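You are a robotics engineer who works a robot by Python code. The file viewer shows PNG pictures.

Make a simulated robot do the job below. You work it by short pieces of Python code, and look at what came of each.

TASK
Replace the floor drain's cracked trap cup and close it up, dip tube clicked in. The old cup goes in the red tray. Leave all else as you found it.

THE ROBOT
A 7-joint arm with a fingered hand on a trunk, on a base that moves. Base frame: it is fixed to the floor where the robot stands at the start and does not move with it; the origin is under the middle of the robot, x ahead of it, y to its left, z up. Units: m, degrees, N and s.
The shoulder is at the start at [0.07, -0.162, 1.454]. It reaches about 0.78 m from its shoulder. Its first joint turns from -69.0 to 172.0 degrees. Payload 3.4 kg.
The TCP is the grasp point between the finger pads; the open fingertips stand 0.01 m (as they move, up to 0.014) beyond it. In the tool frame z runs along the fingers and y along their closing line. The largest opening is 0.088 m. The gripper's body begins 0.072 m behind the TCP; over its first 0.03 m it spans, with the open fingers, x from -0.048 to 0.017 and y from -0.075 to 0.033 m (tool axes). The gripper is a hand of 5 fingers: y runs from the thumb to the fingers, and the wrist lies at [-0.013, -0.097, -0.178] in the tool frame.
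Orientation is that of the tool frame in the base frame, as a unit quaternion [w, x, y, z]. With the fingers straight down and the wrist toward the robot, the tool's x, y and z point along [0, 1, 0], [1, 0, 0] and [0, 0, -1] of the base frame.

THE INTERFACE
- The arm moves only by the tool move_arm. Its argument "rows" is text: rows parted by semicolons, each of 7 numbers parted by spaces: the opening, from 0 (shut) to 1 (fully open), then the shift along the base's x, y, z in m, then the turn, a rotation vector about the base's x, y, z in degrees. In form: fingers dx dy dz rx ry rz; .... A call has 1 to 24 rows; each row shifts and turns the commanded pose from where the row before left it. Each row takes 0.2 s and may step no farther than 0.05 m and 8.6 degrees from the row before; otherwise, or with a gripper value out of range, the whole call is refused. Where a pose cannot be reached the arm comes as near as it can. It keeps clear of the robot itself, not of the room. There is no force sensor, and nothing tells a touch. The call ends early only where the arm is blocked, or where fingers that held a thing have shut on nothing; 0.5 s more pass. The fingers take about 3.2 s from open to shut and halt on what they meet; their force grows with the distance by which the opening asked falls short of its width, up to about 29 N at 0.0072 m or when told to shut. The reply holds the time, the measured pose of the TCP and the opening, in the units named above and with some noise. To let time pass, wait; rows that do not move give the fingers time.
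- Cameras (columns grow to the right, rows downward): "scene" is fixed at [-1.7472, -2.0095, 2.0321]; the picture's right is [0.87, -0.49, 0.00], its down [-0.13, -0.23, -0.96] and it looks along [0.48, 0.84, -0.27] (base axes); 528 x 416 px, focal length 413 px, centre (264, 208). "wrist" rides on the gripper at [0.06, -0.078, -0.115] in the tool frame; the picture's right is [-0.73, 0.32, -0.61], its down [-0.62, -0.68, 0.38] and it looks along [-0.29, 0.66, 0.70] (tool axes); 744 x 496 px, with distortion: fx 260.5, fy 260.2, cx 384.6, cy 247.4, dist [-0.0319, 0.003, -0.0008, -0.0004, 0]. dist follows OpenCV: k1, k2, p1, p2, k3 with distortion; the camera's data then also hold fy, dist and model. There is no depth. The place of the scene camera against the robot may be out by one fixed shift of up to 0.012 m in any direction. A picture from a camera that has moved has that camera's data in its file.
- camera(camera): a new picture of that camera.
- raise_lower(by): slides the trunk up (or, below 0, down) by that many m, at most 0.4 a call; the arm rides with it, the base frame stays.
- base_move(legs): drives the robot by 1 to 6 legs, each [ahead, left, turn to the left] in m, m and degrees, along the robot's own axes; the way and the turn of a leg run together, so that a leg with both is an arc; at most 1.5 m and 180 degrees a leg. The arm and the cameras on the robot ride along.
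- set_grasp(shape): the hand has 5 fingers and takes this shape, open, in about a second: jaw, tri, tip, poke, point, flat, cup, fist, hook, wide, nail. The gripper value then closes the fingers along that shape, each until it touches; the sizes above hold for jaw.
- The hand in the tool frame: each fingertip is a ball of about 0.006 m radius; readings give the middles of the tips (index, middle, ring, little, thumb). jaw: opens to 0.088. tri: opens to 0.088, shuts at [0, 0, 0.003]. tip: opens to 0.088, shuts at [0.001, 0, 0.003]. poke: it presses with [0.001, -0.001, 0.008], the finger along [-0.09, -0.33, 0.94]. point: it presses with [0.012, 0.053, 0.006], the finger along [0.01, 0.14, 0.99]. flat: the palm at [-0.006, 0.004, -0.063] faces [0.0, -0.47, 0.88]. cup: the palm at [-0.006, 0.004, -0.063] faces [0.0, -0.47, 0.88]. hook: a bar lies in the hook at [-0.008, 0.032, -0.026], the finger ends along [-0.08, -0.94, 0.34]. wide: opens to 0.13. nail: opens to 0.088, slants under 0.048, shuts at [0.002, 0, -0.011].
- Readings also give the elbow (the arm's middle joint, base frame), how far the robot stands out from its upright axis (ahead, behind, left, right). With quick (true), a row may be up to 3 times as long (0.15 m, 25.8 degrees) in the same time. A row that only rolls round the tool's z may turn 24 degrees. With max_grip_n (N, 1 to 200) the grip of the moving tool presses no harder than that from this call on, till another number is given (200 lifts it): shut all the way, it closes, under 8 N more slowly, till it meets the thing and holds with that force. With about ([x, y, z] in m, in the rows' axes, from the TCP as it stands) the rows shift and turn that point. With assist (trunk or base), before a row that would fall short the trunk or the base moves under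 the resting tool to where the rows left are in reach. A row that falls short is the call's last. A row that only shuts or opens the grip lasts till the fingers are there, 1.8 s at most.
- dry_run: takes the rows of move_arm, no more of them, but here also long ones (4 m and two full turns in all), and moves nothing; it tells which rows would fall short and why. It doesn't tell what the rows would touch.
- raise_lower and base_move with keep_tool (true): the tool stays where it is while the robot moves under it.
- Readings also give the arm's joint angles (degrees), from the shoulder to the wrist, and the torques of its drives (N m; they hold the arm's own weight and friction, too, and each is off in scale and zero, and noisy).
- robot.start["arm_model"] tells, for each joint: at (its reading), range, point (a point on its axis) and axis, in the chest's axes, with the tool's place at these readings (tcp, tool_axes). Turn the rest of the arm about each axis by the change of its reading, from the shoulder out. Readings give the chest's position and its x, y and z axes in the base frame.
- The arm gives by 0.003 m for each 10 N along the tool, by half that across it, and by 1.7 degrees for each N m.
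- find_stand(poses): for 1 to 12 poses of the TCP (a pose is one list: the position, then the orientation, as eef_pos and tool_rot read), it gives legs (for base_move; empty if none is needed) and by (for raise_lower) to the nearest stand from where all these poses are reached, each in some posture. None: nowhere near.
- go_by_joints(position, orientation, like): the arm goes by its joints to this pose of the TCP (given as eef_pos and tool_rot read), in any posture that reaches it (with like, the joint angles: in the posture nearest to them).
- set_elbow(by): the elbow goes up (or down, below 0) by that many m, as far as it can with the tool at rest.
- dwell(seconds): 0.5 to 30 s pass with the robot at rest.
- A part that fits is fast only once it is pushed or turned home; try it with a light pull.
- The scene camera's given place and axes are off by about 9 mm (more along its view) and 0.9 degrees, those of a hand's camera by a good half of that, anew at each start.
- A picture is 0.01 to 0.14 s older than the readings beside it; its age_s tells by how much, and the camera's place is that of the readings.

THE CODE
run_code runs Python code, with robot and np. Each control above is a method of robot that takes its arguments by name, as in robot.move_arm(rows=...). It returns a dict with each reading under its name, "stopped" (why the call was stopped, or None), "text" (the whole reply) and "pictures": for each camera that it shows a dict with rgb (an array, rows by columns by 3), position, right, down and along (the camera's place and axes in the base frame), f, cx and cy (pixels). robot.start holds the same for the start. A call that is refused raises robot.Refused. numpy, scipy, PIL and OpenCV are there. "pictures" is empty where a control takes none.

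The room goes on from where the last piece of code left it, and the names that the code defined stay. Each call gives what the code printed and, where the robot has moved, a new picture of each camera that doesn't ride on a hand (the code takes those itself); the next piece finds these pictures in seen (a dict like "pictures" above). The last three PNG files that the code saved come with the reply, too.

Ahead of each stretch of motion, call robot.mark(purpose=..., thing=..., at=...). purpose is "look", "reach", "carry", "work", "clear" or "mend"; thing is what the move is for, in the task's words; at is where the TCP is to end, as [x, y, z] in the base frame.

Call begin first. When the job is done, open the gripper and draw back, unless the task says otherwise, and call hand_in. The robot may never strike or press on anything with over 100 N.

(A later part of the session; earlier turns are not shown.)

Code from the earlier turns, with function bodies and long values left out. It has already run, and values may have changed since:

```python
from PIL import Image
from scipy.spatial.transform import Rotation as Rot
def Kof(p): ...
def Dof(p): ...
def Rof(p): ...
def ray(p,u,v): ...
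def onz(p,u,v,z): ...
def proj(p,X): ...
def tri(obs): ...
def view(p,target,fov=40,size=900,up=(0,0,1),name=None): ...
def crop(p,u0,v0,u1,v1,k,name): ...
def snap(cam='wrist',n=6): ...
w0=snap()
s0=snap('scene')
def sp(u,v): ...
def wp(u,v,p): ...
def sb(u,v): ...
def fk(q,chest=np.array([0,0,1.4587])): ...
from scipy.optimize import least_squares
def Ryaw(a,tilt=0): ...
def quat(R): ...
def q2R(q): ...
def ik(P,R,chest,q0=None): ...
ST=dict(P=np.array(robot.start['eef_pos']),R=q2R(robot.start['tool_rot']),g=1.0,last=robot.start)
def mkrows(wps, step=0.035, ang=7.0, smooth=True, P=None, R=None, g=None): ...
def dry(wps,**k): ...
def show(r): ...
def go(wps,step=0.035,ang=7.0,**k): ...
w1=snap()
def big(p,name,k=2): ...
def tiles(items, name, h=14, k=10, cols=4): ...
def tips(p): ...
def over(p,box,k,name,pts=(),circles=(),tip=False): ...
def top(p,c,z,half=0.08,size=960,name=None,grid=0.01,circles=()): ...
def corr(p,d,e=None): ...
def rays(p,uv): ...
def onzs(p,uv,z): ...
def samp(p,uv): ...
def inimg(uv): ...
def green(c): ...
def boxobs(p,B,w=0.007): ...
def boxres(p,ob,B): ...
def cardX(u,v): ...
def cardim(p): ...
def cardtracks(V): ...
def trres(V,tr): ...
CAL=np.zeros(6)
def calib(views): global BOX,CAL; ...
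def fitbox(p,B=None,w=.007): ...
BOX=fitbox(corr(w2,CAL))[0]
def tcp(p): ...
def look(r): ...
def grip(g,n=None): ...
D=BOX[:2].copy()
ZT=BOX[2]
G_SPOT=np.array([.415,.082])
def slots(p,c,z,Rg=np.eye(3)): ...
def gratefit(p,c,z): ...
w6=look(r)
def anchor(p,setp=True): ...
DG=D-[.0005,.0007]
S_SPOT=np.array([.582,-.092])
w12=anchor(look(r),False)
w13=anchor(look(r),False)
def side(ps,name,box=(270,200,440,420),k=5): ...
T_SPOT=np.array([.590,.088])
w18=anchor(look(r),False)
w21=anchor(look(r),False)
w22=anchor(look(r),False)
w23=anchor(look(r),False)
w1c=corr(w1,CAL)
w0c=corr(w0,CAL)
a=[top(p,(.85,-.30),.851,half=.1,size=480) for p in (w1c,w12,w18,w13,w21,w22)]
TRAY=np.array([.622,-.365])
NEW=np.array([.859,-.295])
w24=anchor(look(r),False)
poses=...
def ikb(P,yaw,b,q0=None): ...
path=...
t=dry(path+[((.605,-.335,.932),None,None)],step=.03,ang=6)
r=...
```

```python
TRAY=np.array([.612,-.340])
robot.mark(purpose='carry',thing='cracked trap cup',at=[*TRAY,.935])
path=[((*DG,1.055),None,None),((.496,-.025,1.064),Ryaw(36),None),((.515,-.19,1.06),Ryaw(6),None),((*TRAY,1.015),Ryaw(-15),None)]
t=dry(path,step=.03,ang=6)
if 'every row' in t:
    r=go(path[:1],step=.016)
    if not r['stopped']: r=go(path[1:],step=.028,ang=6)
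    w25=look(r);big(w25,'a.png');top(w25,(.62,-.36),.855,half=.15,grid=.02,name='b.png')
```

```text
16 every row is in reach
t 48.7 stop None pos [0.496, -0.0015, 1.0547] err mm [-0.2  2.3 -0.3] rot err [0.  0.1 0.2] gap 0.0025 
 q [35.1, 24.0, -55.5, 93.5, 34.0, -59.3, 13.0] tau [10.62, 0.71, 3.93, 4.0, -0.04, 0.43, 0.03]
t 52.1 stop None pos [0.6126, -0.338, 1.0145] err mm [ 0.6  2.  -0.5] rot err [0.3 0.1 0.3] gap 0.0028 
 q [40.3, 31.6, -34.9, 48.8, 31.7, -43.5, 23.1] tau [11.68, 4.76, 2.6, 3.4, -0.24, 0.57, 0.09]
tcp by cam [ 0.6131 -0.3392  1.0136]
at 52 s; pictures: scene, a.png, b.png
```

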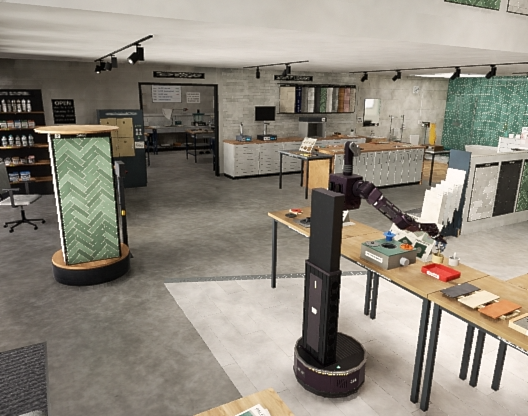

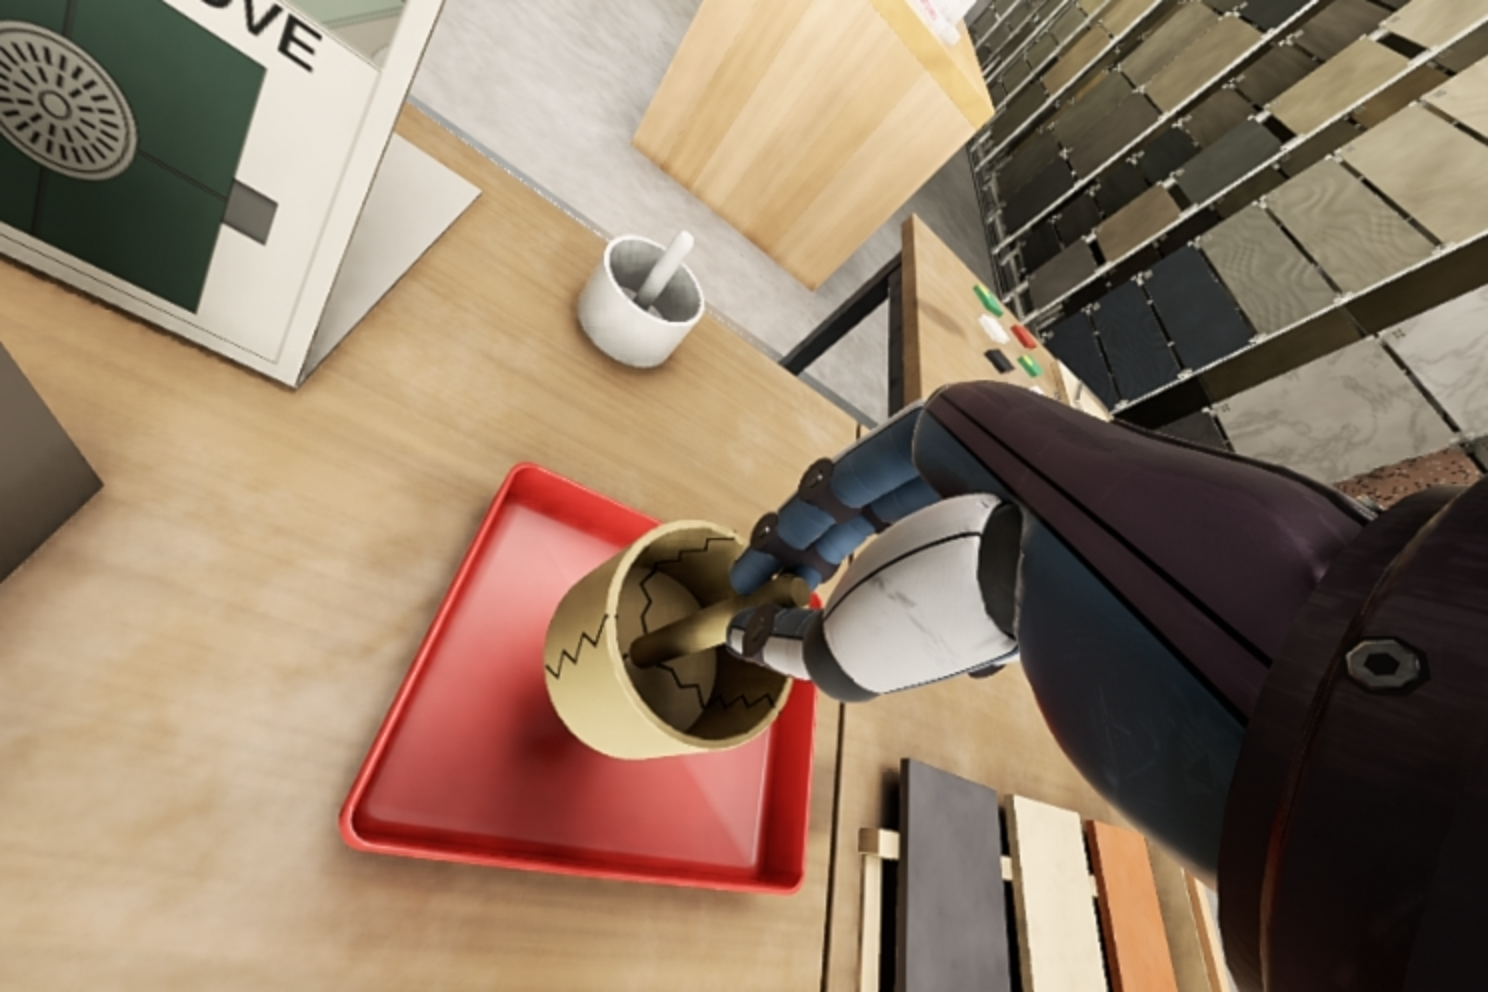

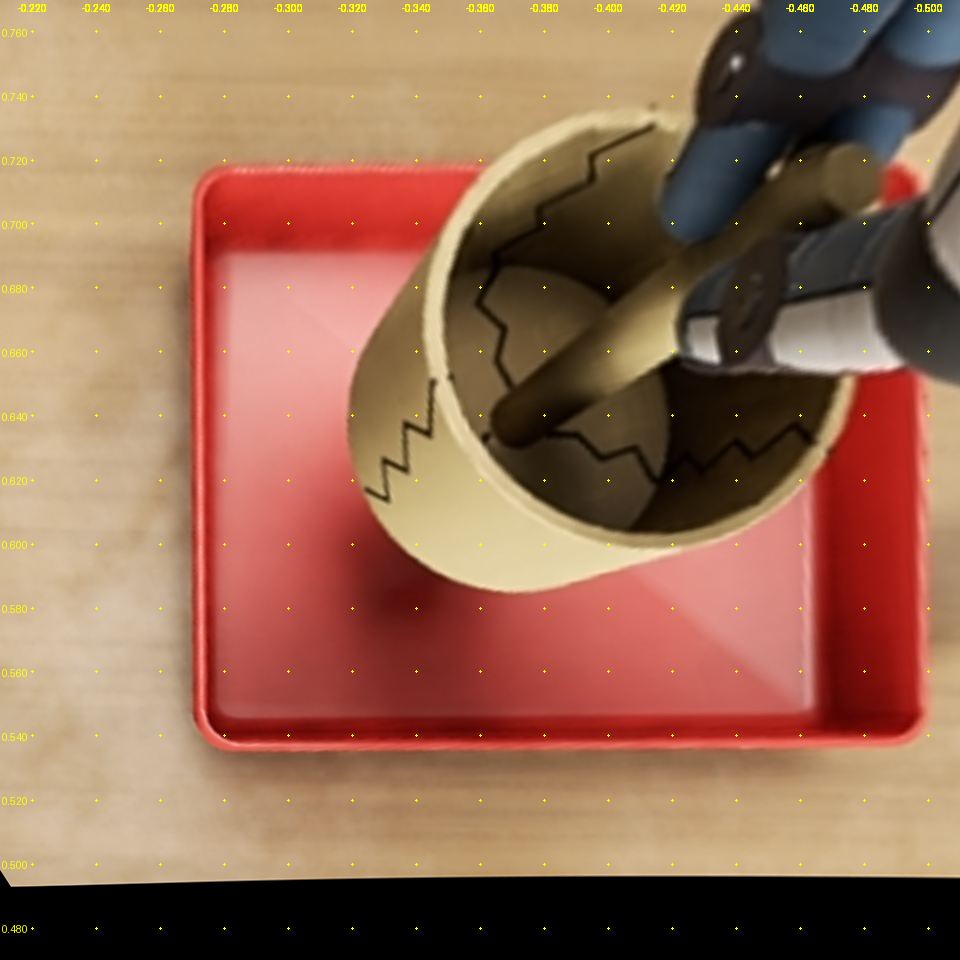

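```python
r=robot.raise_lower(by=-0.06);ST['P']=ST['P']+[0,0,-.06];show(r)
w26=look(r);t=tcp(w26)[0]
print('new stem top',tri([wp(1133,860,w18),wp(687,235,w25)]))
r=go([((*TRAY,.9345),None,None)],step=.005)
w27=look(r);t=tcp(w27)[0]
side([w25,w26,w27],'a.png',(250,220,420,400),4)
over(w27,(230,200,440,420),5,'b.png',circles=[(t[0],t[1],t[2]-.079,.036),(t[0],t[1],t[2]-.029,.0365)])
big(w26,'c.png')
```

```text
t 53.4 stop None pos [0.6119, -0.3381, 0.9548] err mm [-0.1  1.9 -0.2] rot err [0.2 0.1 0.3] gap 0.0028 
 q [40.7, 32.1, -36.7, 48.9, 32.4, -43.2, 24.2] tau [12.2, 4.34, 2.78, 3.17, -0.15, 0.57, 0.0]
tcp by cam [ 0.6126 -0.3384  0.9536]
new stem top (array([ 0.8587647 , -0.29451021,  0.9415878 ]), [array([-0.3,  0.2]), array([ 0.1, -0.4])])
t 54.8 stop None pos [0.6121, -0.3386, 0.934] err mm [ 0.1  1.4 -0.5] rot err [0.3 0.1 0.2] gap 0.0028 
 q [41.5, 29.5, -36.9, 41.8, 33.3, -38.3, 21.2] tau [12.41, 4.17, 2.44, 3.05, -0.21, 0.54, 0.06]
tcp by cam [ 0.6134 -0.3396  0.9331]
at 55 s; pictures: scene, b.png, c.png
```

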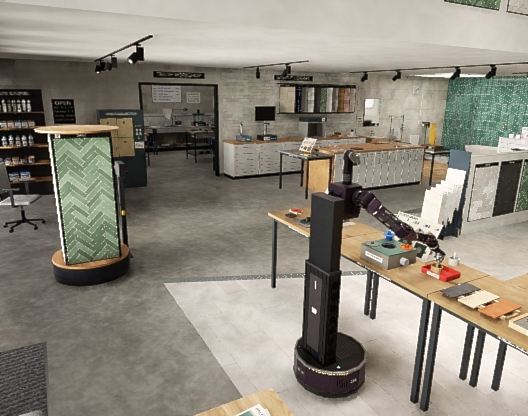

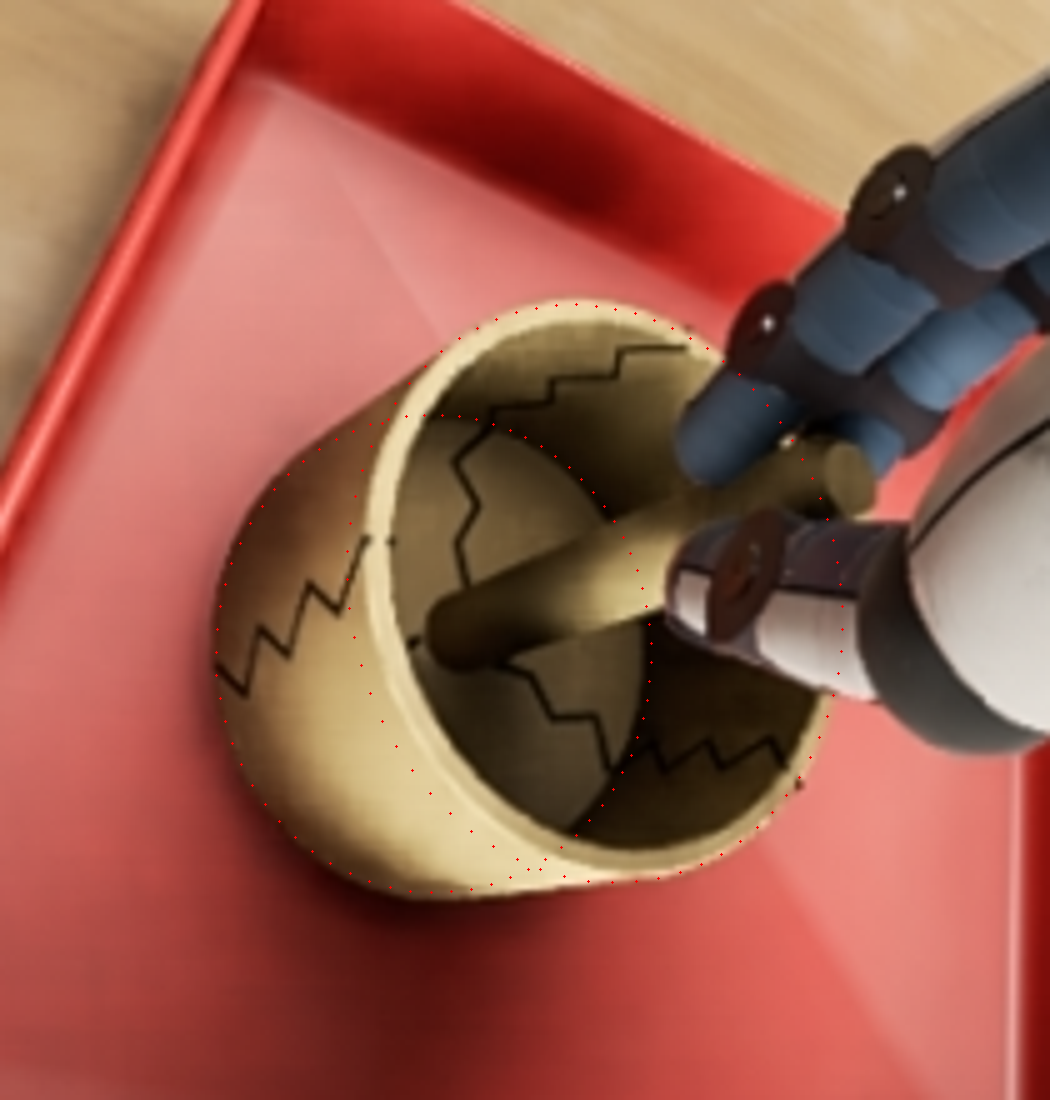

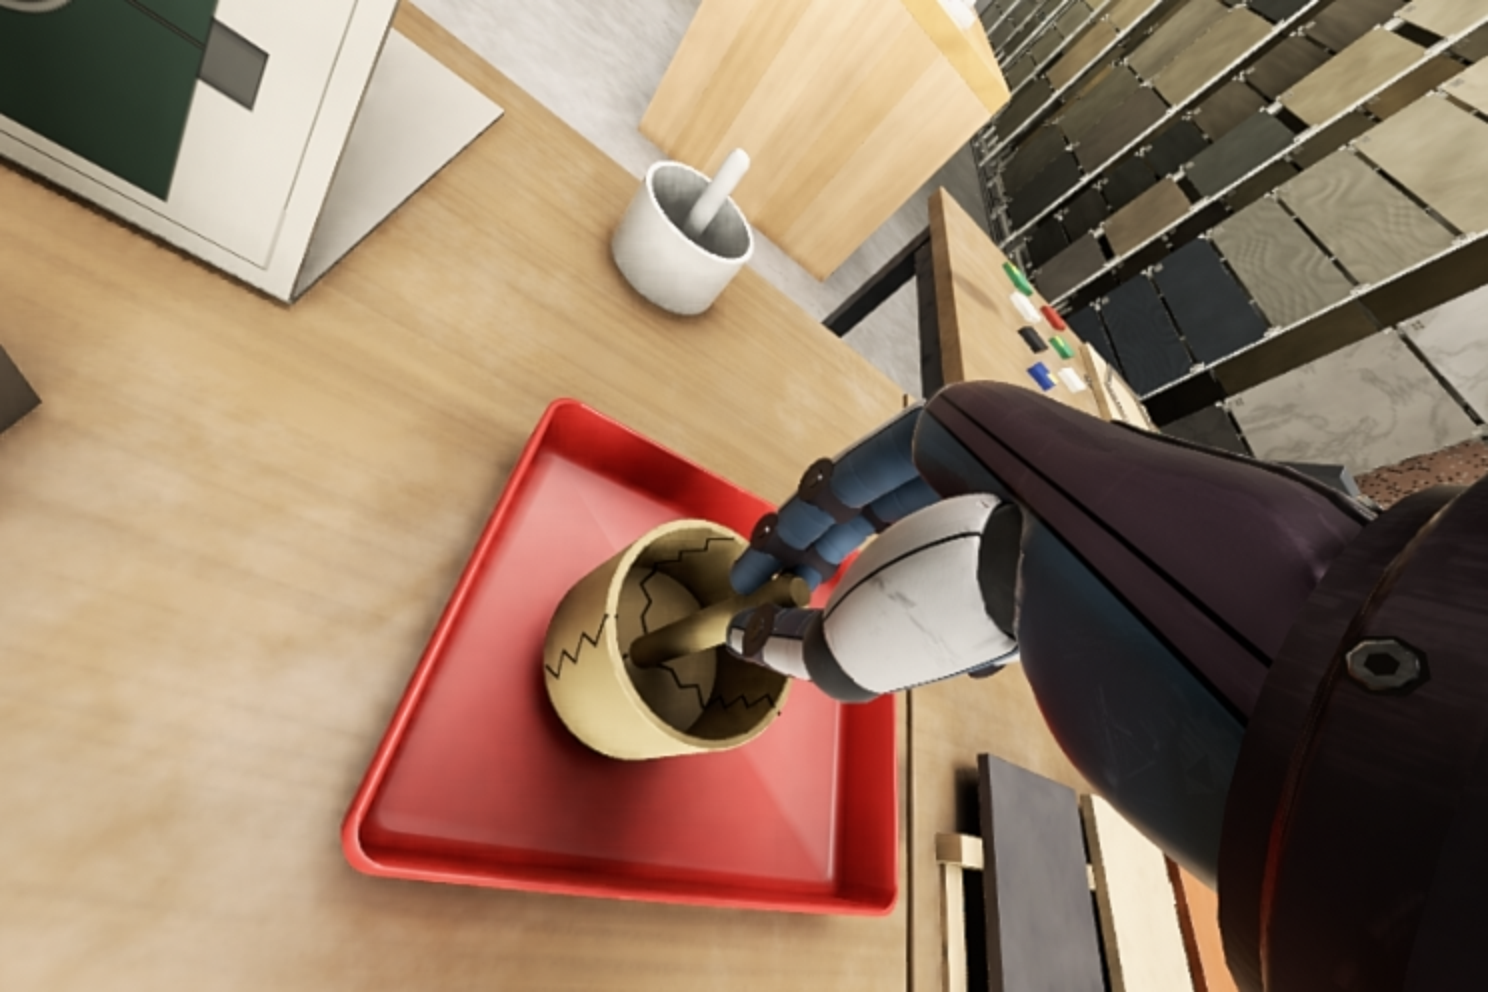

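```python
r=go([((*TRAY,.933),None,None)])
robot.mark(purpose='clear',thing='cracked trap cup',at=[*TRAY,.98])
r=grip(.33)
r=go([((*TRAY,.98),None,.36)],step=.016)
w28=look(r);big(w28,'a.png')
# scene calibration
Rb=Rot.from_euler('z',BOX[3]).as_matrix()
Xs=[BOX[:3],BOX[:3]+Rb@[-.14,.14,0],BOX[:3]+Rb@[-.14,-.14,0],BOX[:3]+Rb@[.14,-.14,0],BOX[:3]+Rb@[-.14,-.14,-.11],[.859,-.295,.9415]]
us=[sb(*x)[1:] for x in [(350,415),(105,397),(347,503),(600,436),(340,625),(945,472)]]
s=least_squares(lambda x:np.r_[(proj(corr(s0,np.r_[0,0,0,x]),Xs)-us).ravel(),x/.01],np.zeros(3));print(np.degrees(s.x),s.fun.round(1));SC=np.r_[0,0,0,s.x]
sD=corr(snap('scene',4),SC)
over(sD,(270,180,500,416),5,'b.png',pts=[(x,y,z) for x in (-.15,0,.1) for y in (-.1,) for z in (.3,.85)]+[(.31,-.5,.85),(.33,-.48,0)],circles=[(0,0,.2,.261),(0,0,.03,.261),(.18,-.125,.03,.261,'cyan')])
print('leg foot',onz(sD,414,408,0),onz(sD,424,411,0))
```

```text
t 55.2 stop None pos [0.6137, -0.3365, 0.9329] err mm [ 1.7  3.5 -0.1] rot err [0.2 0.1 0.2] gap 0.0027 
 q [41.7, 29.2, -37.0, 41.1, 33.3, -37.9, 21.1] tau [11.57, 4.09, 2.21, 2.72, -0.13, 0.42, 0.0]
t 56.8 stop None pos [0.6144, -0.3373, 0.932] err mm [ 2.4  2.7 -1. ] rot err [0.3 0.2 0.2] gap 0.0283 
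 q [41.6, 29.2, -37.0, 41.1, 33.3, -37.9, 21.1] tau [11.86, 4.34, 2.33, 3.22, -0.12, 0.43, 0.03]
 tips [[0.0064, 0.0213, 0.0025], [-0.0062, 0.021, 0.0027], [0.0001, -0.0217, 0.0035]]
t 57.8 stop None pos [0.6124, -0.3389, 0.9807] err mm [0.4 1.1 0.7] rot err [0.3 0.2 0.2] gap 0.0297 
 q [40.1, 34.7, -35.5, 56.1, 31.9, -48.5, 26.1] tau [11.21, 5.14, 3.22, 3.17, -0.1, 0.36, -0.01]
tcp by cam [ 0.612  -0.3394  0.9793]
[ 0.10744179  0.77254767 -0.03892686] [-0.1 -0.1 -0.3 -0.7  0.4 -0.2  0.5  0.3 -0.2  0.9 -0.1 -0.2  0.2  1.3 -0.1]
leg foot [ 0.3080395  -0.51733703  0.        ] [ 0.34378274 -0.56965601  0.        ]
at 58 s; pictures: scene, a.png, b.png
```

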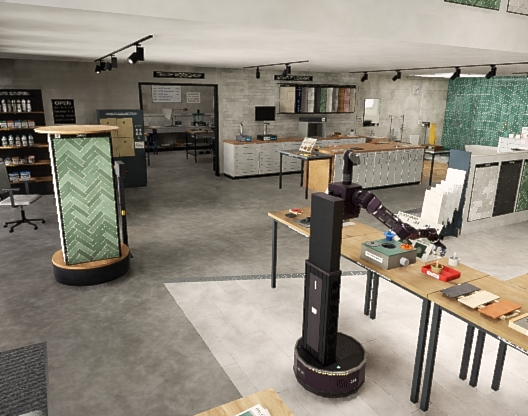

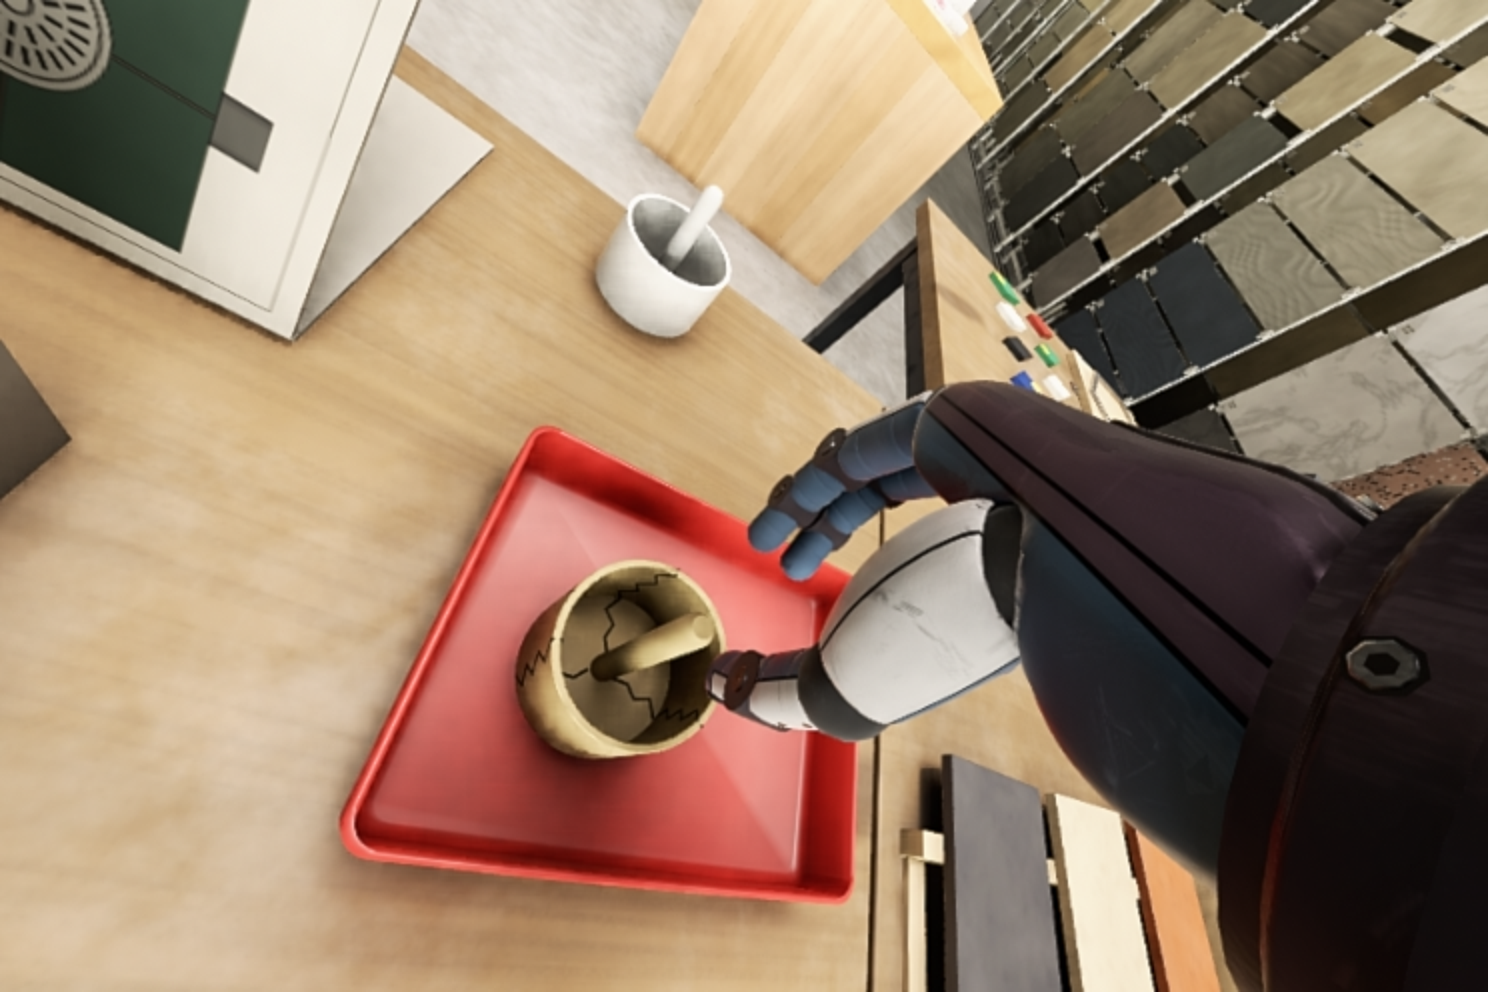

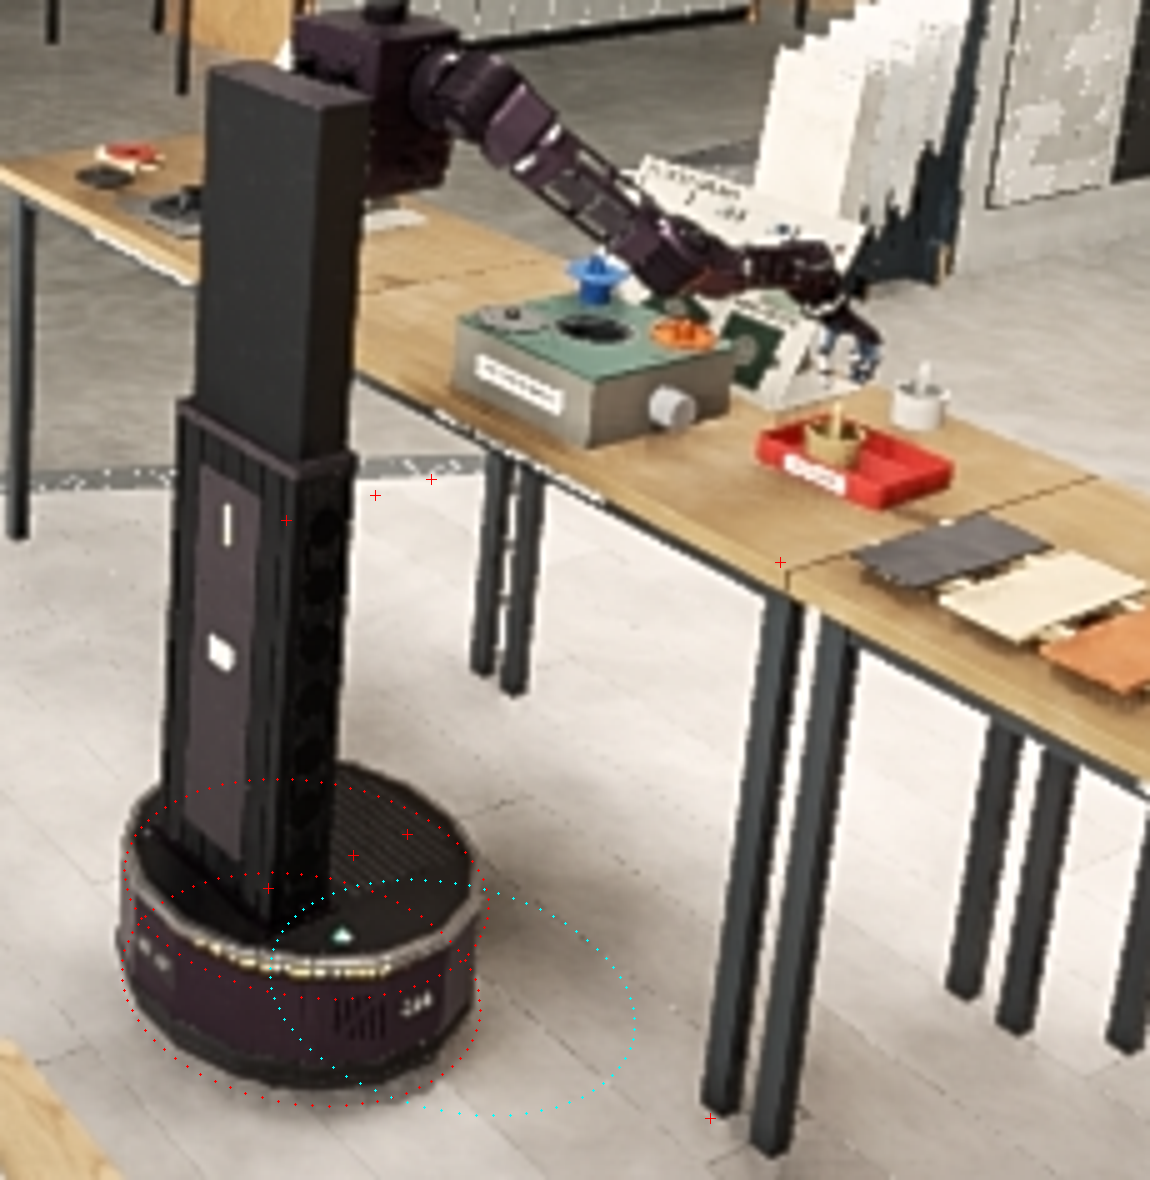

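```python
robot.mark(purpose='reach',thing='new trap cup',at=[*NEW,.93])
r=robot.base_move(legs=[[.165,-.148,15]]);print(r['text'])
w29=look(r);t,R=tcp(w29);ST['P']=t.copy()
yaw=np.degrees(np.arctan2(R[1,1],R[0,1]));print(yaw);ST['R']=Ryaw(yaw-.2)
big(w29,'a.png');top(w29,NEW,.9415,half=.06,name='b.png');top(w29,NEW,.9015,half=.06,name='c.png');
```

```text
t: 60.0
eef_pos: [0.8627, -0.2942, 0.9782]
tool_rot: [-0.004, 0.706, 0.708, 0.0]
finger_gap: 0.0297
shape: tri
fingertips: [[0.0081, 0.0217, 0.0031], [-0.0063, 0.0222, 0.0029], [-0.0203, -0.0059, -0.0464], [-0.0312, -0.0061, -0.0519], [0.0001, -0.0217, 0.0035]]
joint angles: [40.2, 34.6, -35.5, 55.7, 32.2, -48.2, 25.8]
joint torques: [11.41, 5.18, 3.12, 3.66, -0.24, 0.33, 0.08]
elbow: [0.5151, -0.3714, 1.2064]
trunk travel left (down, up): [-0.88, 0.06]
robot x, y, heading: [0.1807, -0.1245, 15.0]
stands out: [0.664, 0.261, 0.261, 0.4]
chest position: [0.186, -0.1281, 1.3983]
chest axes: [[0.9661, 0.258, -0.0016], [-0.258, 0.9661, 0.0023], [0.0022, -0.0018, 1.0]]
tcp by cam [ 0.8626 -0.296   0.9775]
0.26215750707323787
at 60 s; pictures: scene, a.png, b.png, c.png
```

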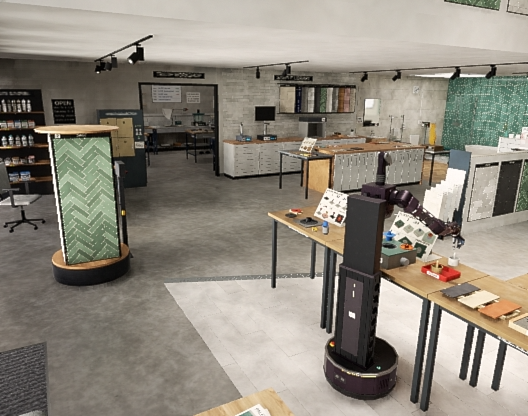

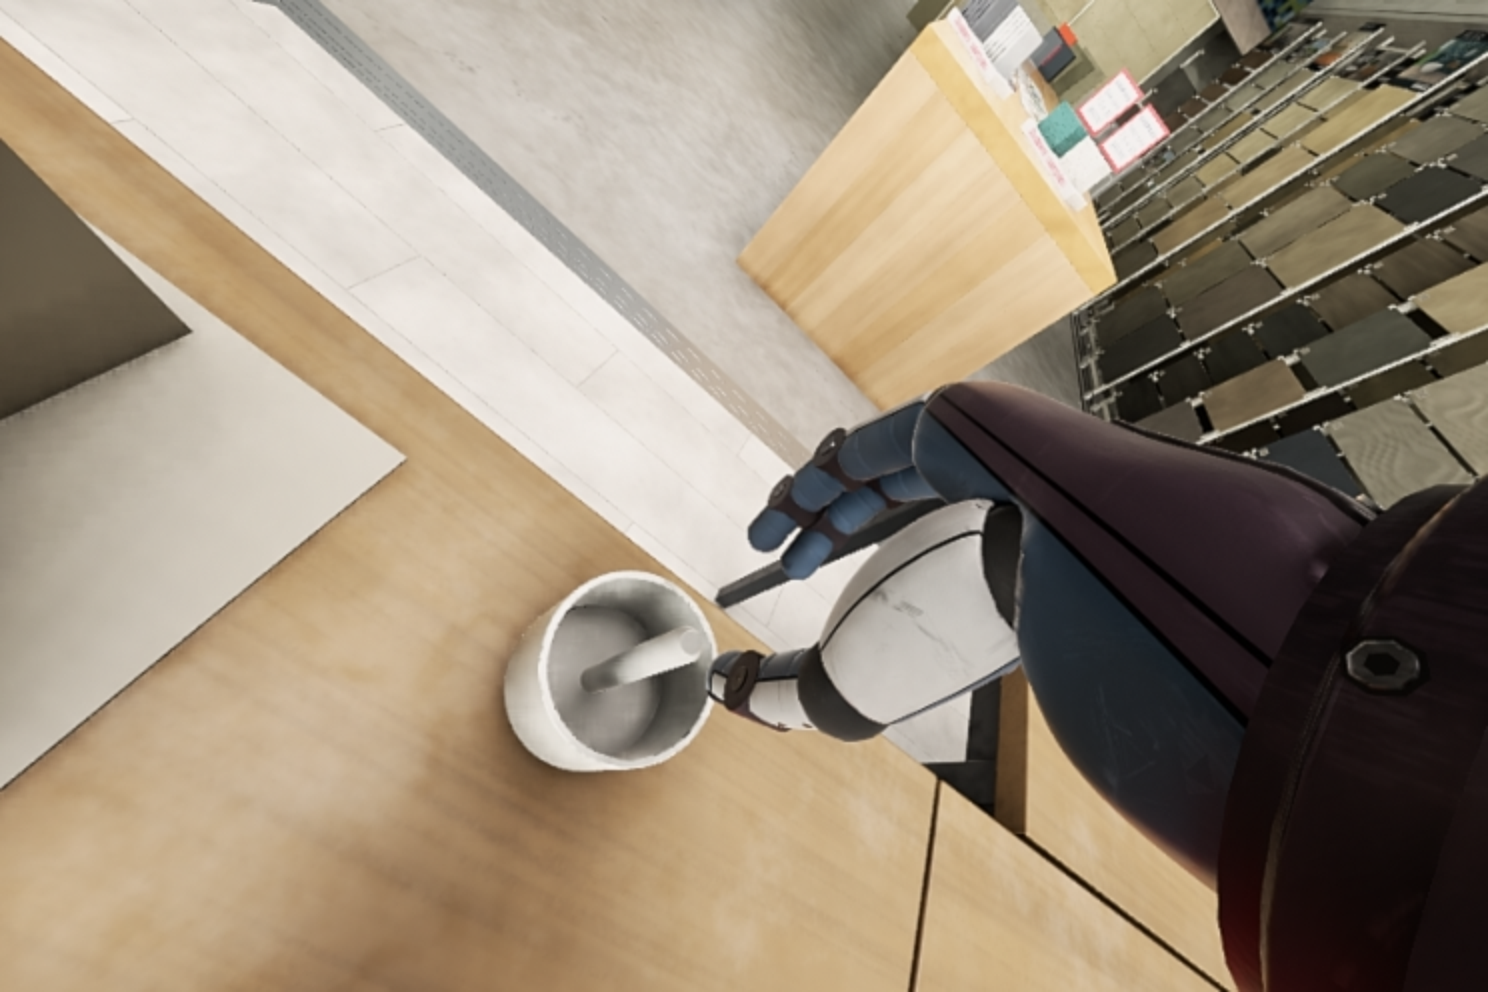

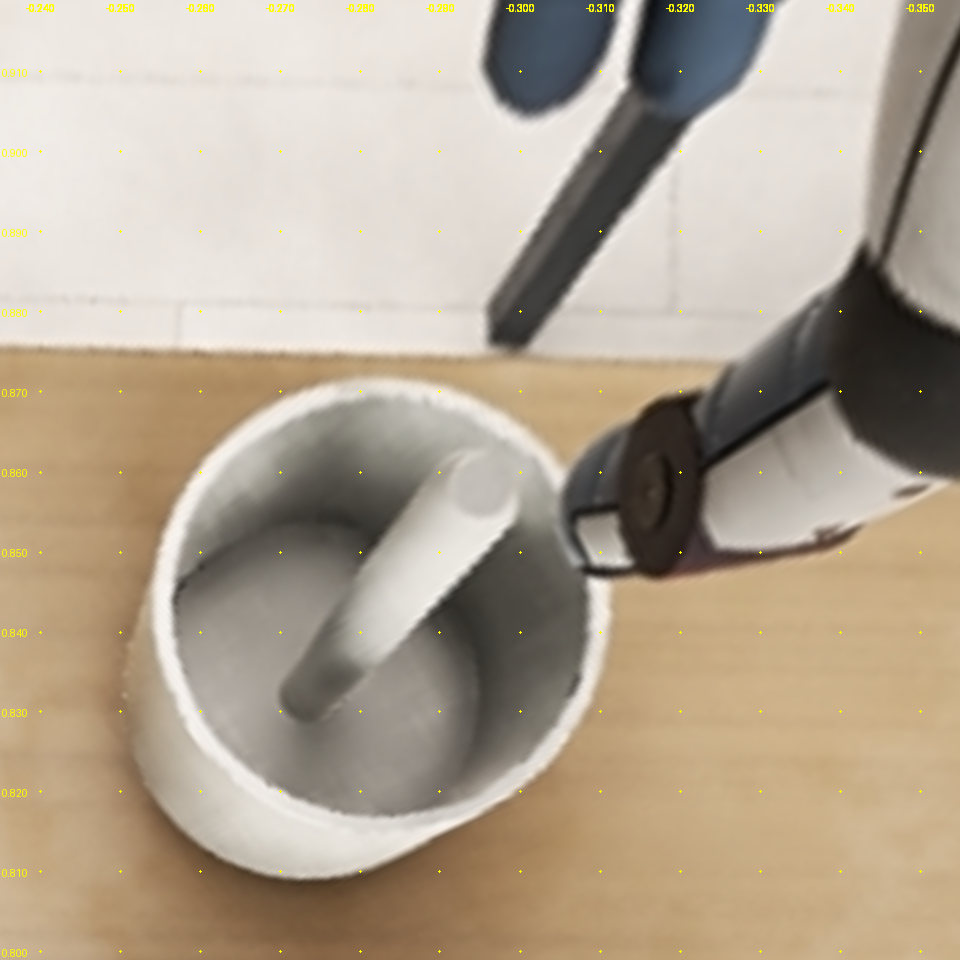

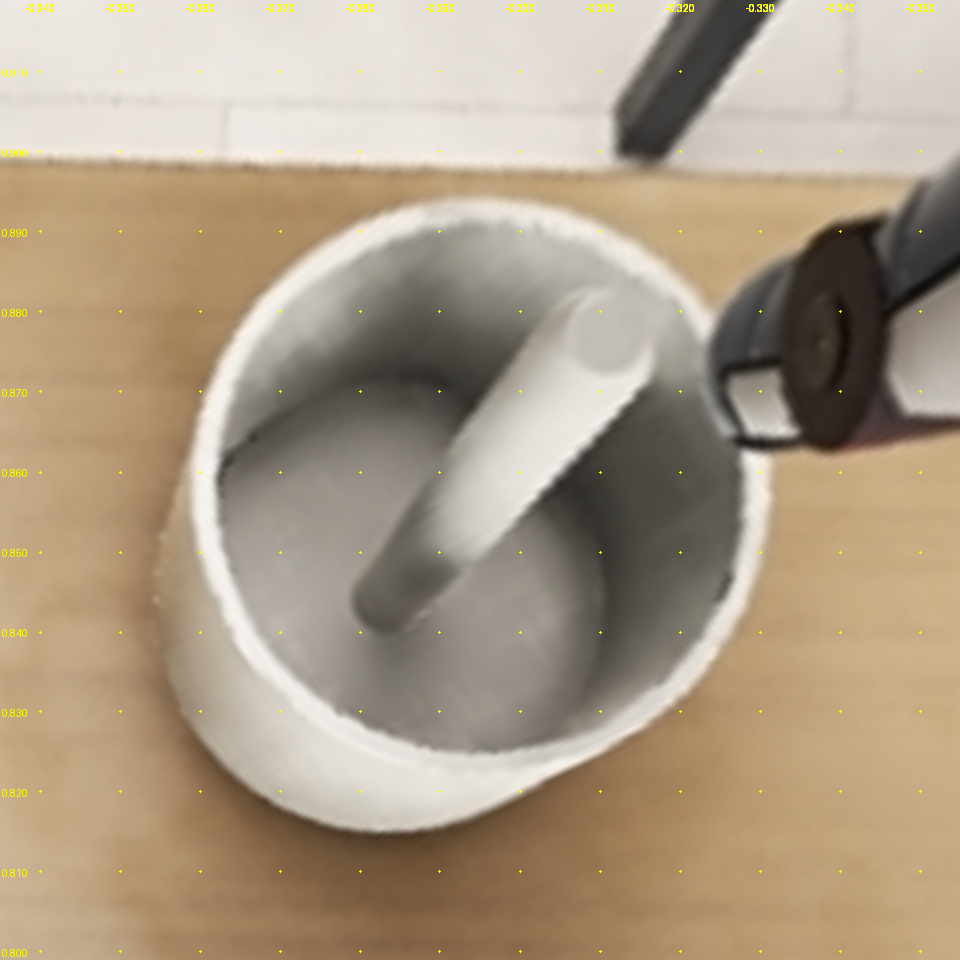

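```python
NG=np.array([.858,-.295])
r=go([((*NG,.957),None,.33),((*NG,.930),None,.28)],step=.01)
w30=look(r)
r=grip(0,10)
w31=look(r)
side([w30,w31,w27],'a.png',(250,220,420,400),4)
```

```text
t 61.3 stop None pos [0.8572, -0.2909, 0.9319] err mm [-0.8  4.1  1.9] rot err [0.3 0.2 0.1] gap 0.0258 
 q [39.9, 30.0, -36.0, 44.4, 31.9, -39.1, 22.6] tau [11.65, 4.42, 2.4, 3.34, -0.22, 0.45, 0.08]
tcp by cam [ 0.8574 -0.2941  0.9316]
t 63.3 stop None pos [0.857, -0.2913, 0.932] err mm [-1.   3.7  2. ] rot err [0.2 0.2 0.1] gap 0.0039 
 q [39.8, 30.0, -36.0, 44.5, 31.7, -39.2, 22.7] tau [11.34, 4.79, 2.32, 3.2, -0.1, 0.36, 0.06]
 tips [[0.0074, 0.0051, 0.0034], [-0.0082, 0.0067, 0.0044], [-0.0003, -0.0114, 0.0017]]
tcp by cam [ 0.8572 -0.2944  0.9317]
at 63 s; pictures: scene
```

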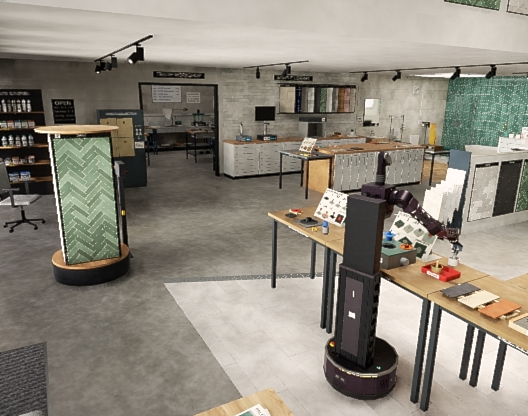

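```python
side([w30,w31,w27],'a.png',(250,220,420,400),3)
```

```text
at 63 s; pictures: a.png
```

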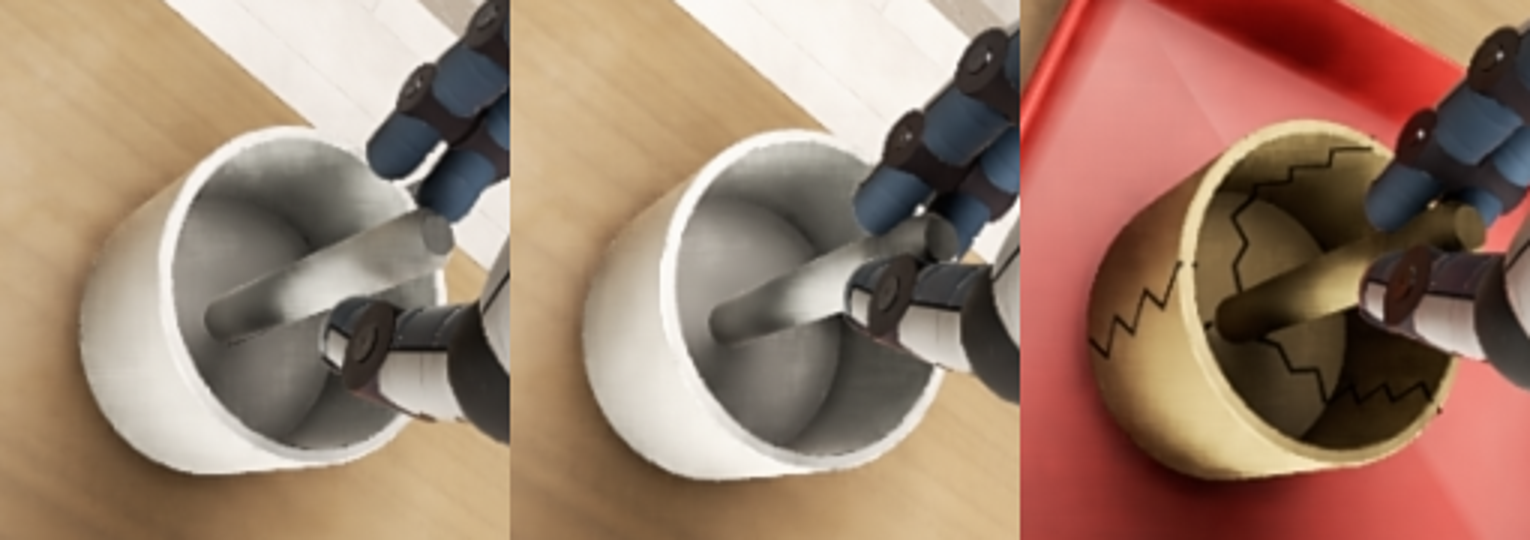

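```python
robot.mark(purpose='carry',thing='new trap cup',at=[*DG,.943])
ST['P']=tcp(w31)[0].copy()
r=robot.raise_lower(by=0.06);ST['P']=ST['P']+[0,0,.06];show(r)
w32=look(r)
for Y in (45,55,65):
    path=[((.72,-.275,1.045),Ryaw(14),None),((.56,-.195,1.068),Ryaw(Y-15),None),((.505,-.10,1.068),Ryaw(Y-5),None),((*DG,1.062),Ryaw(Y),None)]
    t=dry(path+[((*DG,.943),None,None)],step=.03,ang=6)
side([w31,w32],'a.png',(250,220,420,400),4)
```

```text
t 64.6 stop None pos [0.8579, -0.2934, 0.99] err mm [ 0.7  1.  -1.7] rot err [0.2 0.2 0.1] gap 0.0045 
 q [39.8, 30.1, -36.2, 44.6, 31.8, -39.1, 22.8] tau [11.55, 5.06, 2.64, 3.64, -0.14, 0.39, 0.08]
tcp by cam [ 0.8565 -0.2937  0.9901]
22 every row is in reach
22 every row is in reach
22 every row is in reach
at 65 s; pictures: scene, a.png
```

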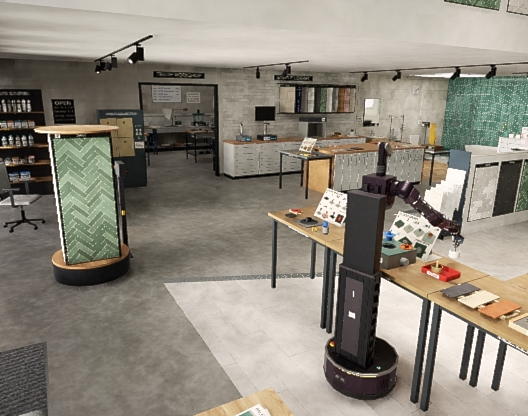

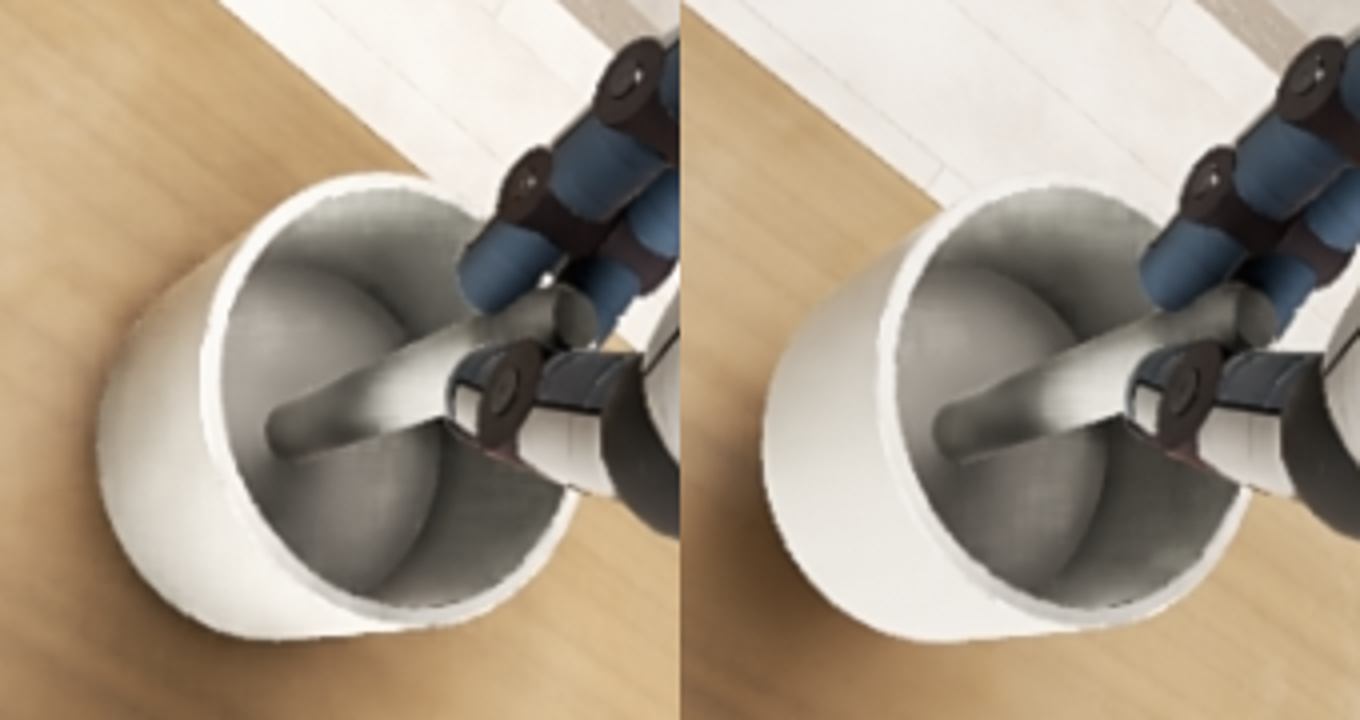

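```python
Y=60
path=[((.72,-.28,1.045),Ryaw(14),None),((.56,-.195,1.068),Ryaw(Y-17),None),((.505,-.10,1.068),Ryaw(Y-5),None),((DG[0]+.001,DG[1]-.012,1.062),Ryaw(Y),None)]
r=go(path,step=.028,ang=6)
r=go([((*DG,1.052),None,None)],step=.006)
w33=anchor(look(r))
big(w33,'a.png');t=w33['tcp']
over(w33,(230,200,440,420),5,'b.png',circles=[(t[0],t[1],t[2]-.0805,.036),(t[0],t[1],t[2]-.0305,.036),(t[0],t[1],t[2]+.0095,.004),(t[0],t[1],t[2]-.0775,.0055)])
```

```text
t 68.9 stop None pos [0.496, -0.0143, 1.0644] err mm [-1.2  1.5  2.4] rot err [-0.1  0.3 -0. ] gap 0.0031 
 q [14.4, 26.6, -56.7, 125.3, 15.0, -73.8, 21.0] tau [4.97, 0.91, 2.57, 4.85, -0.14, 0.56, 0.08]
t 70.0 stop None pos [0.4959, -0.002, 1.0541] err mm [-0.3  1.8  2.1] rot err [ 0.2  0.2 -0.1] gap 0.0041 
 q [14.3, 24.5, -57.6, 121.9, 13.5, -72.2, 20.8] tau [5.45, 0.23, 2.19, 4.69, -0.24, 0.51, 0.05]
tcp by cam [ 0.4952 -0.0029  1.0538]
anchor n 65 res 0.14 shift [ 0.7 -0.8 -0.8] yaw -0.01 tcp [ 0.4959 -0.0037  1.053 ] rel drain [-0.8 -0.6 91.6] vs cmd [-0.3  0.1  1. ]
at 70 s; pictures: scene, a.png, b.png
```

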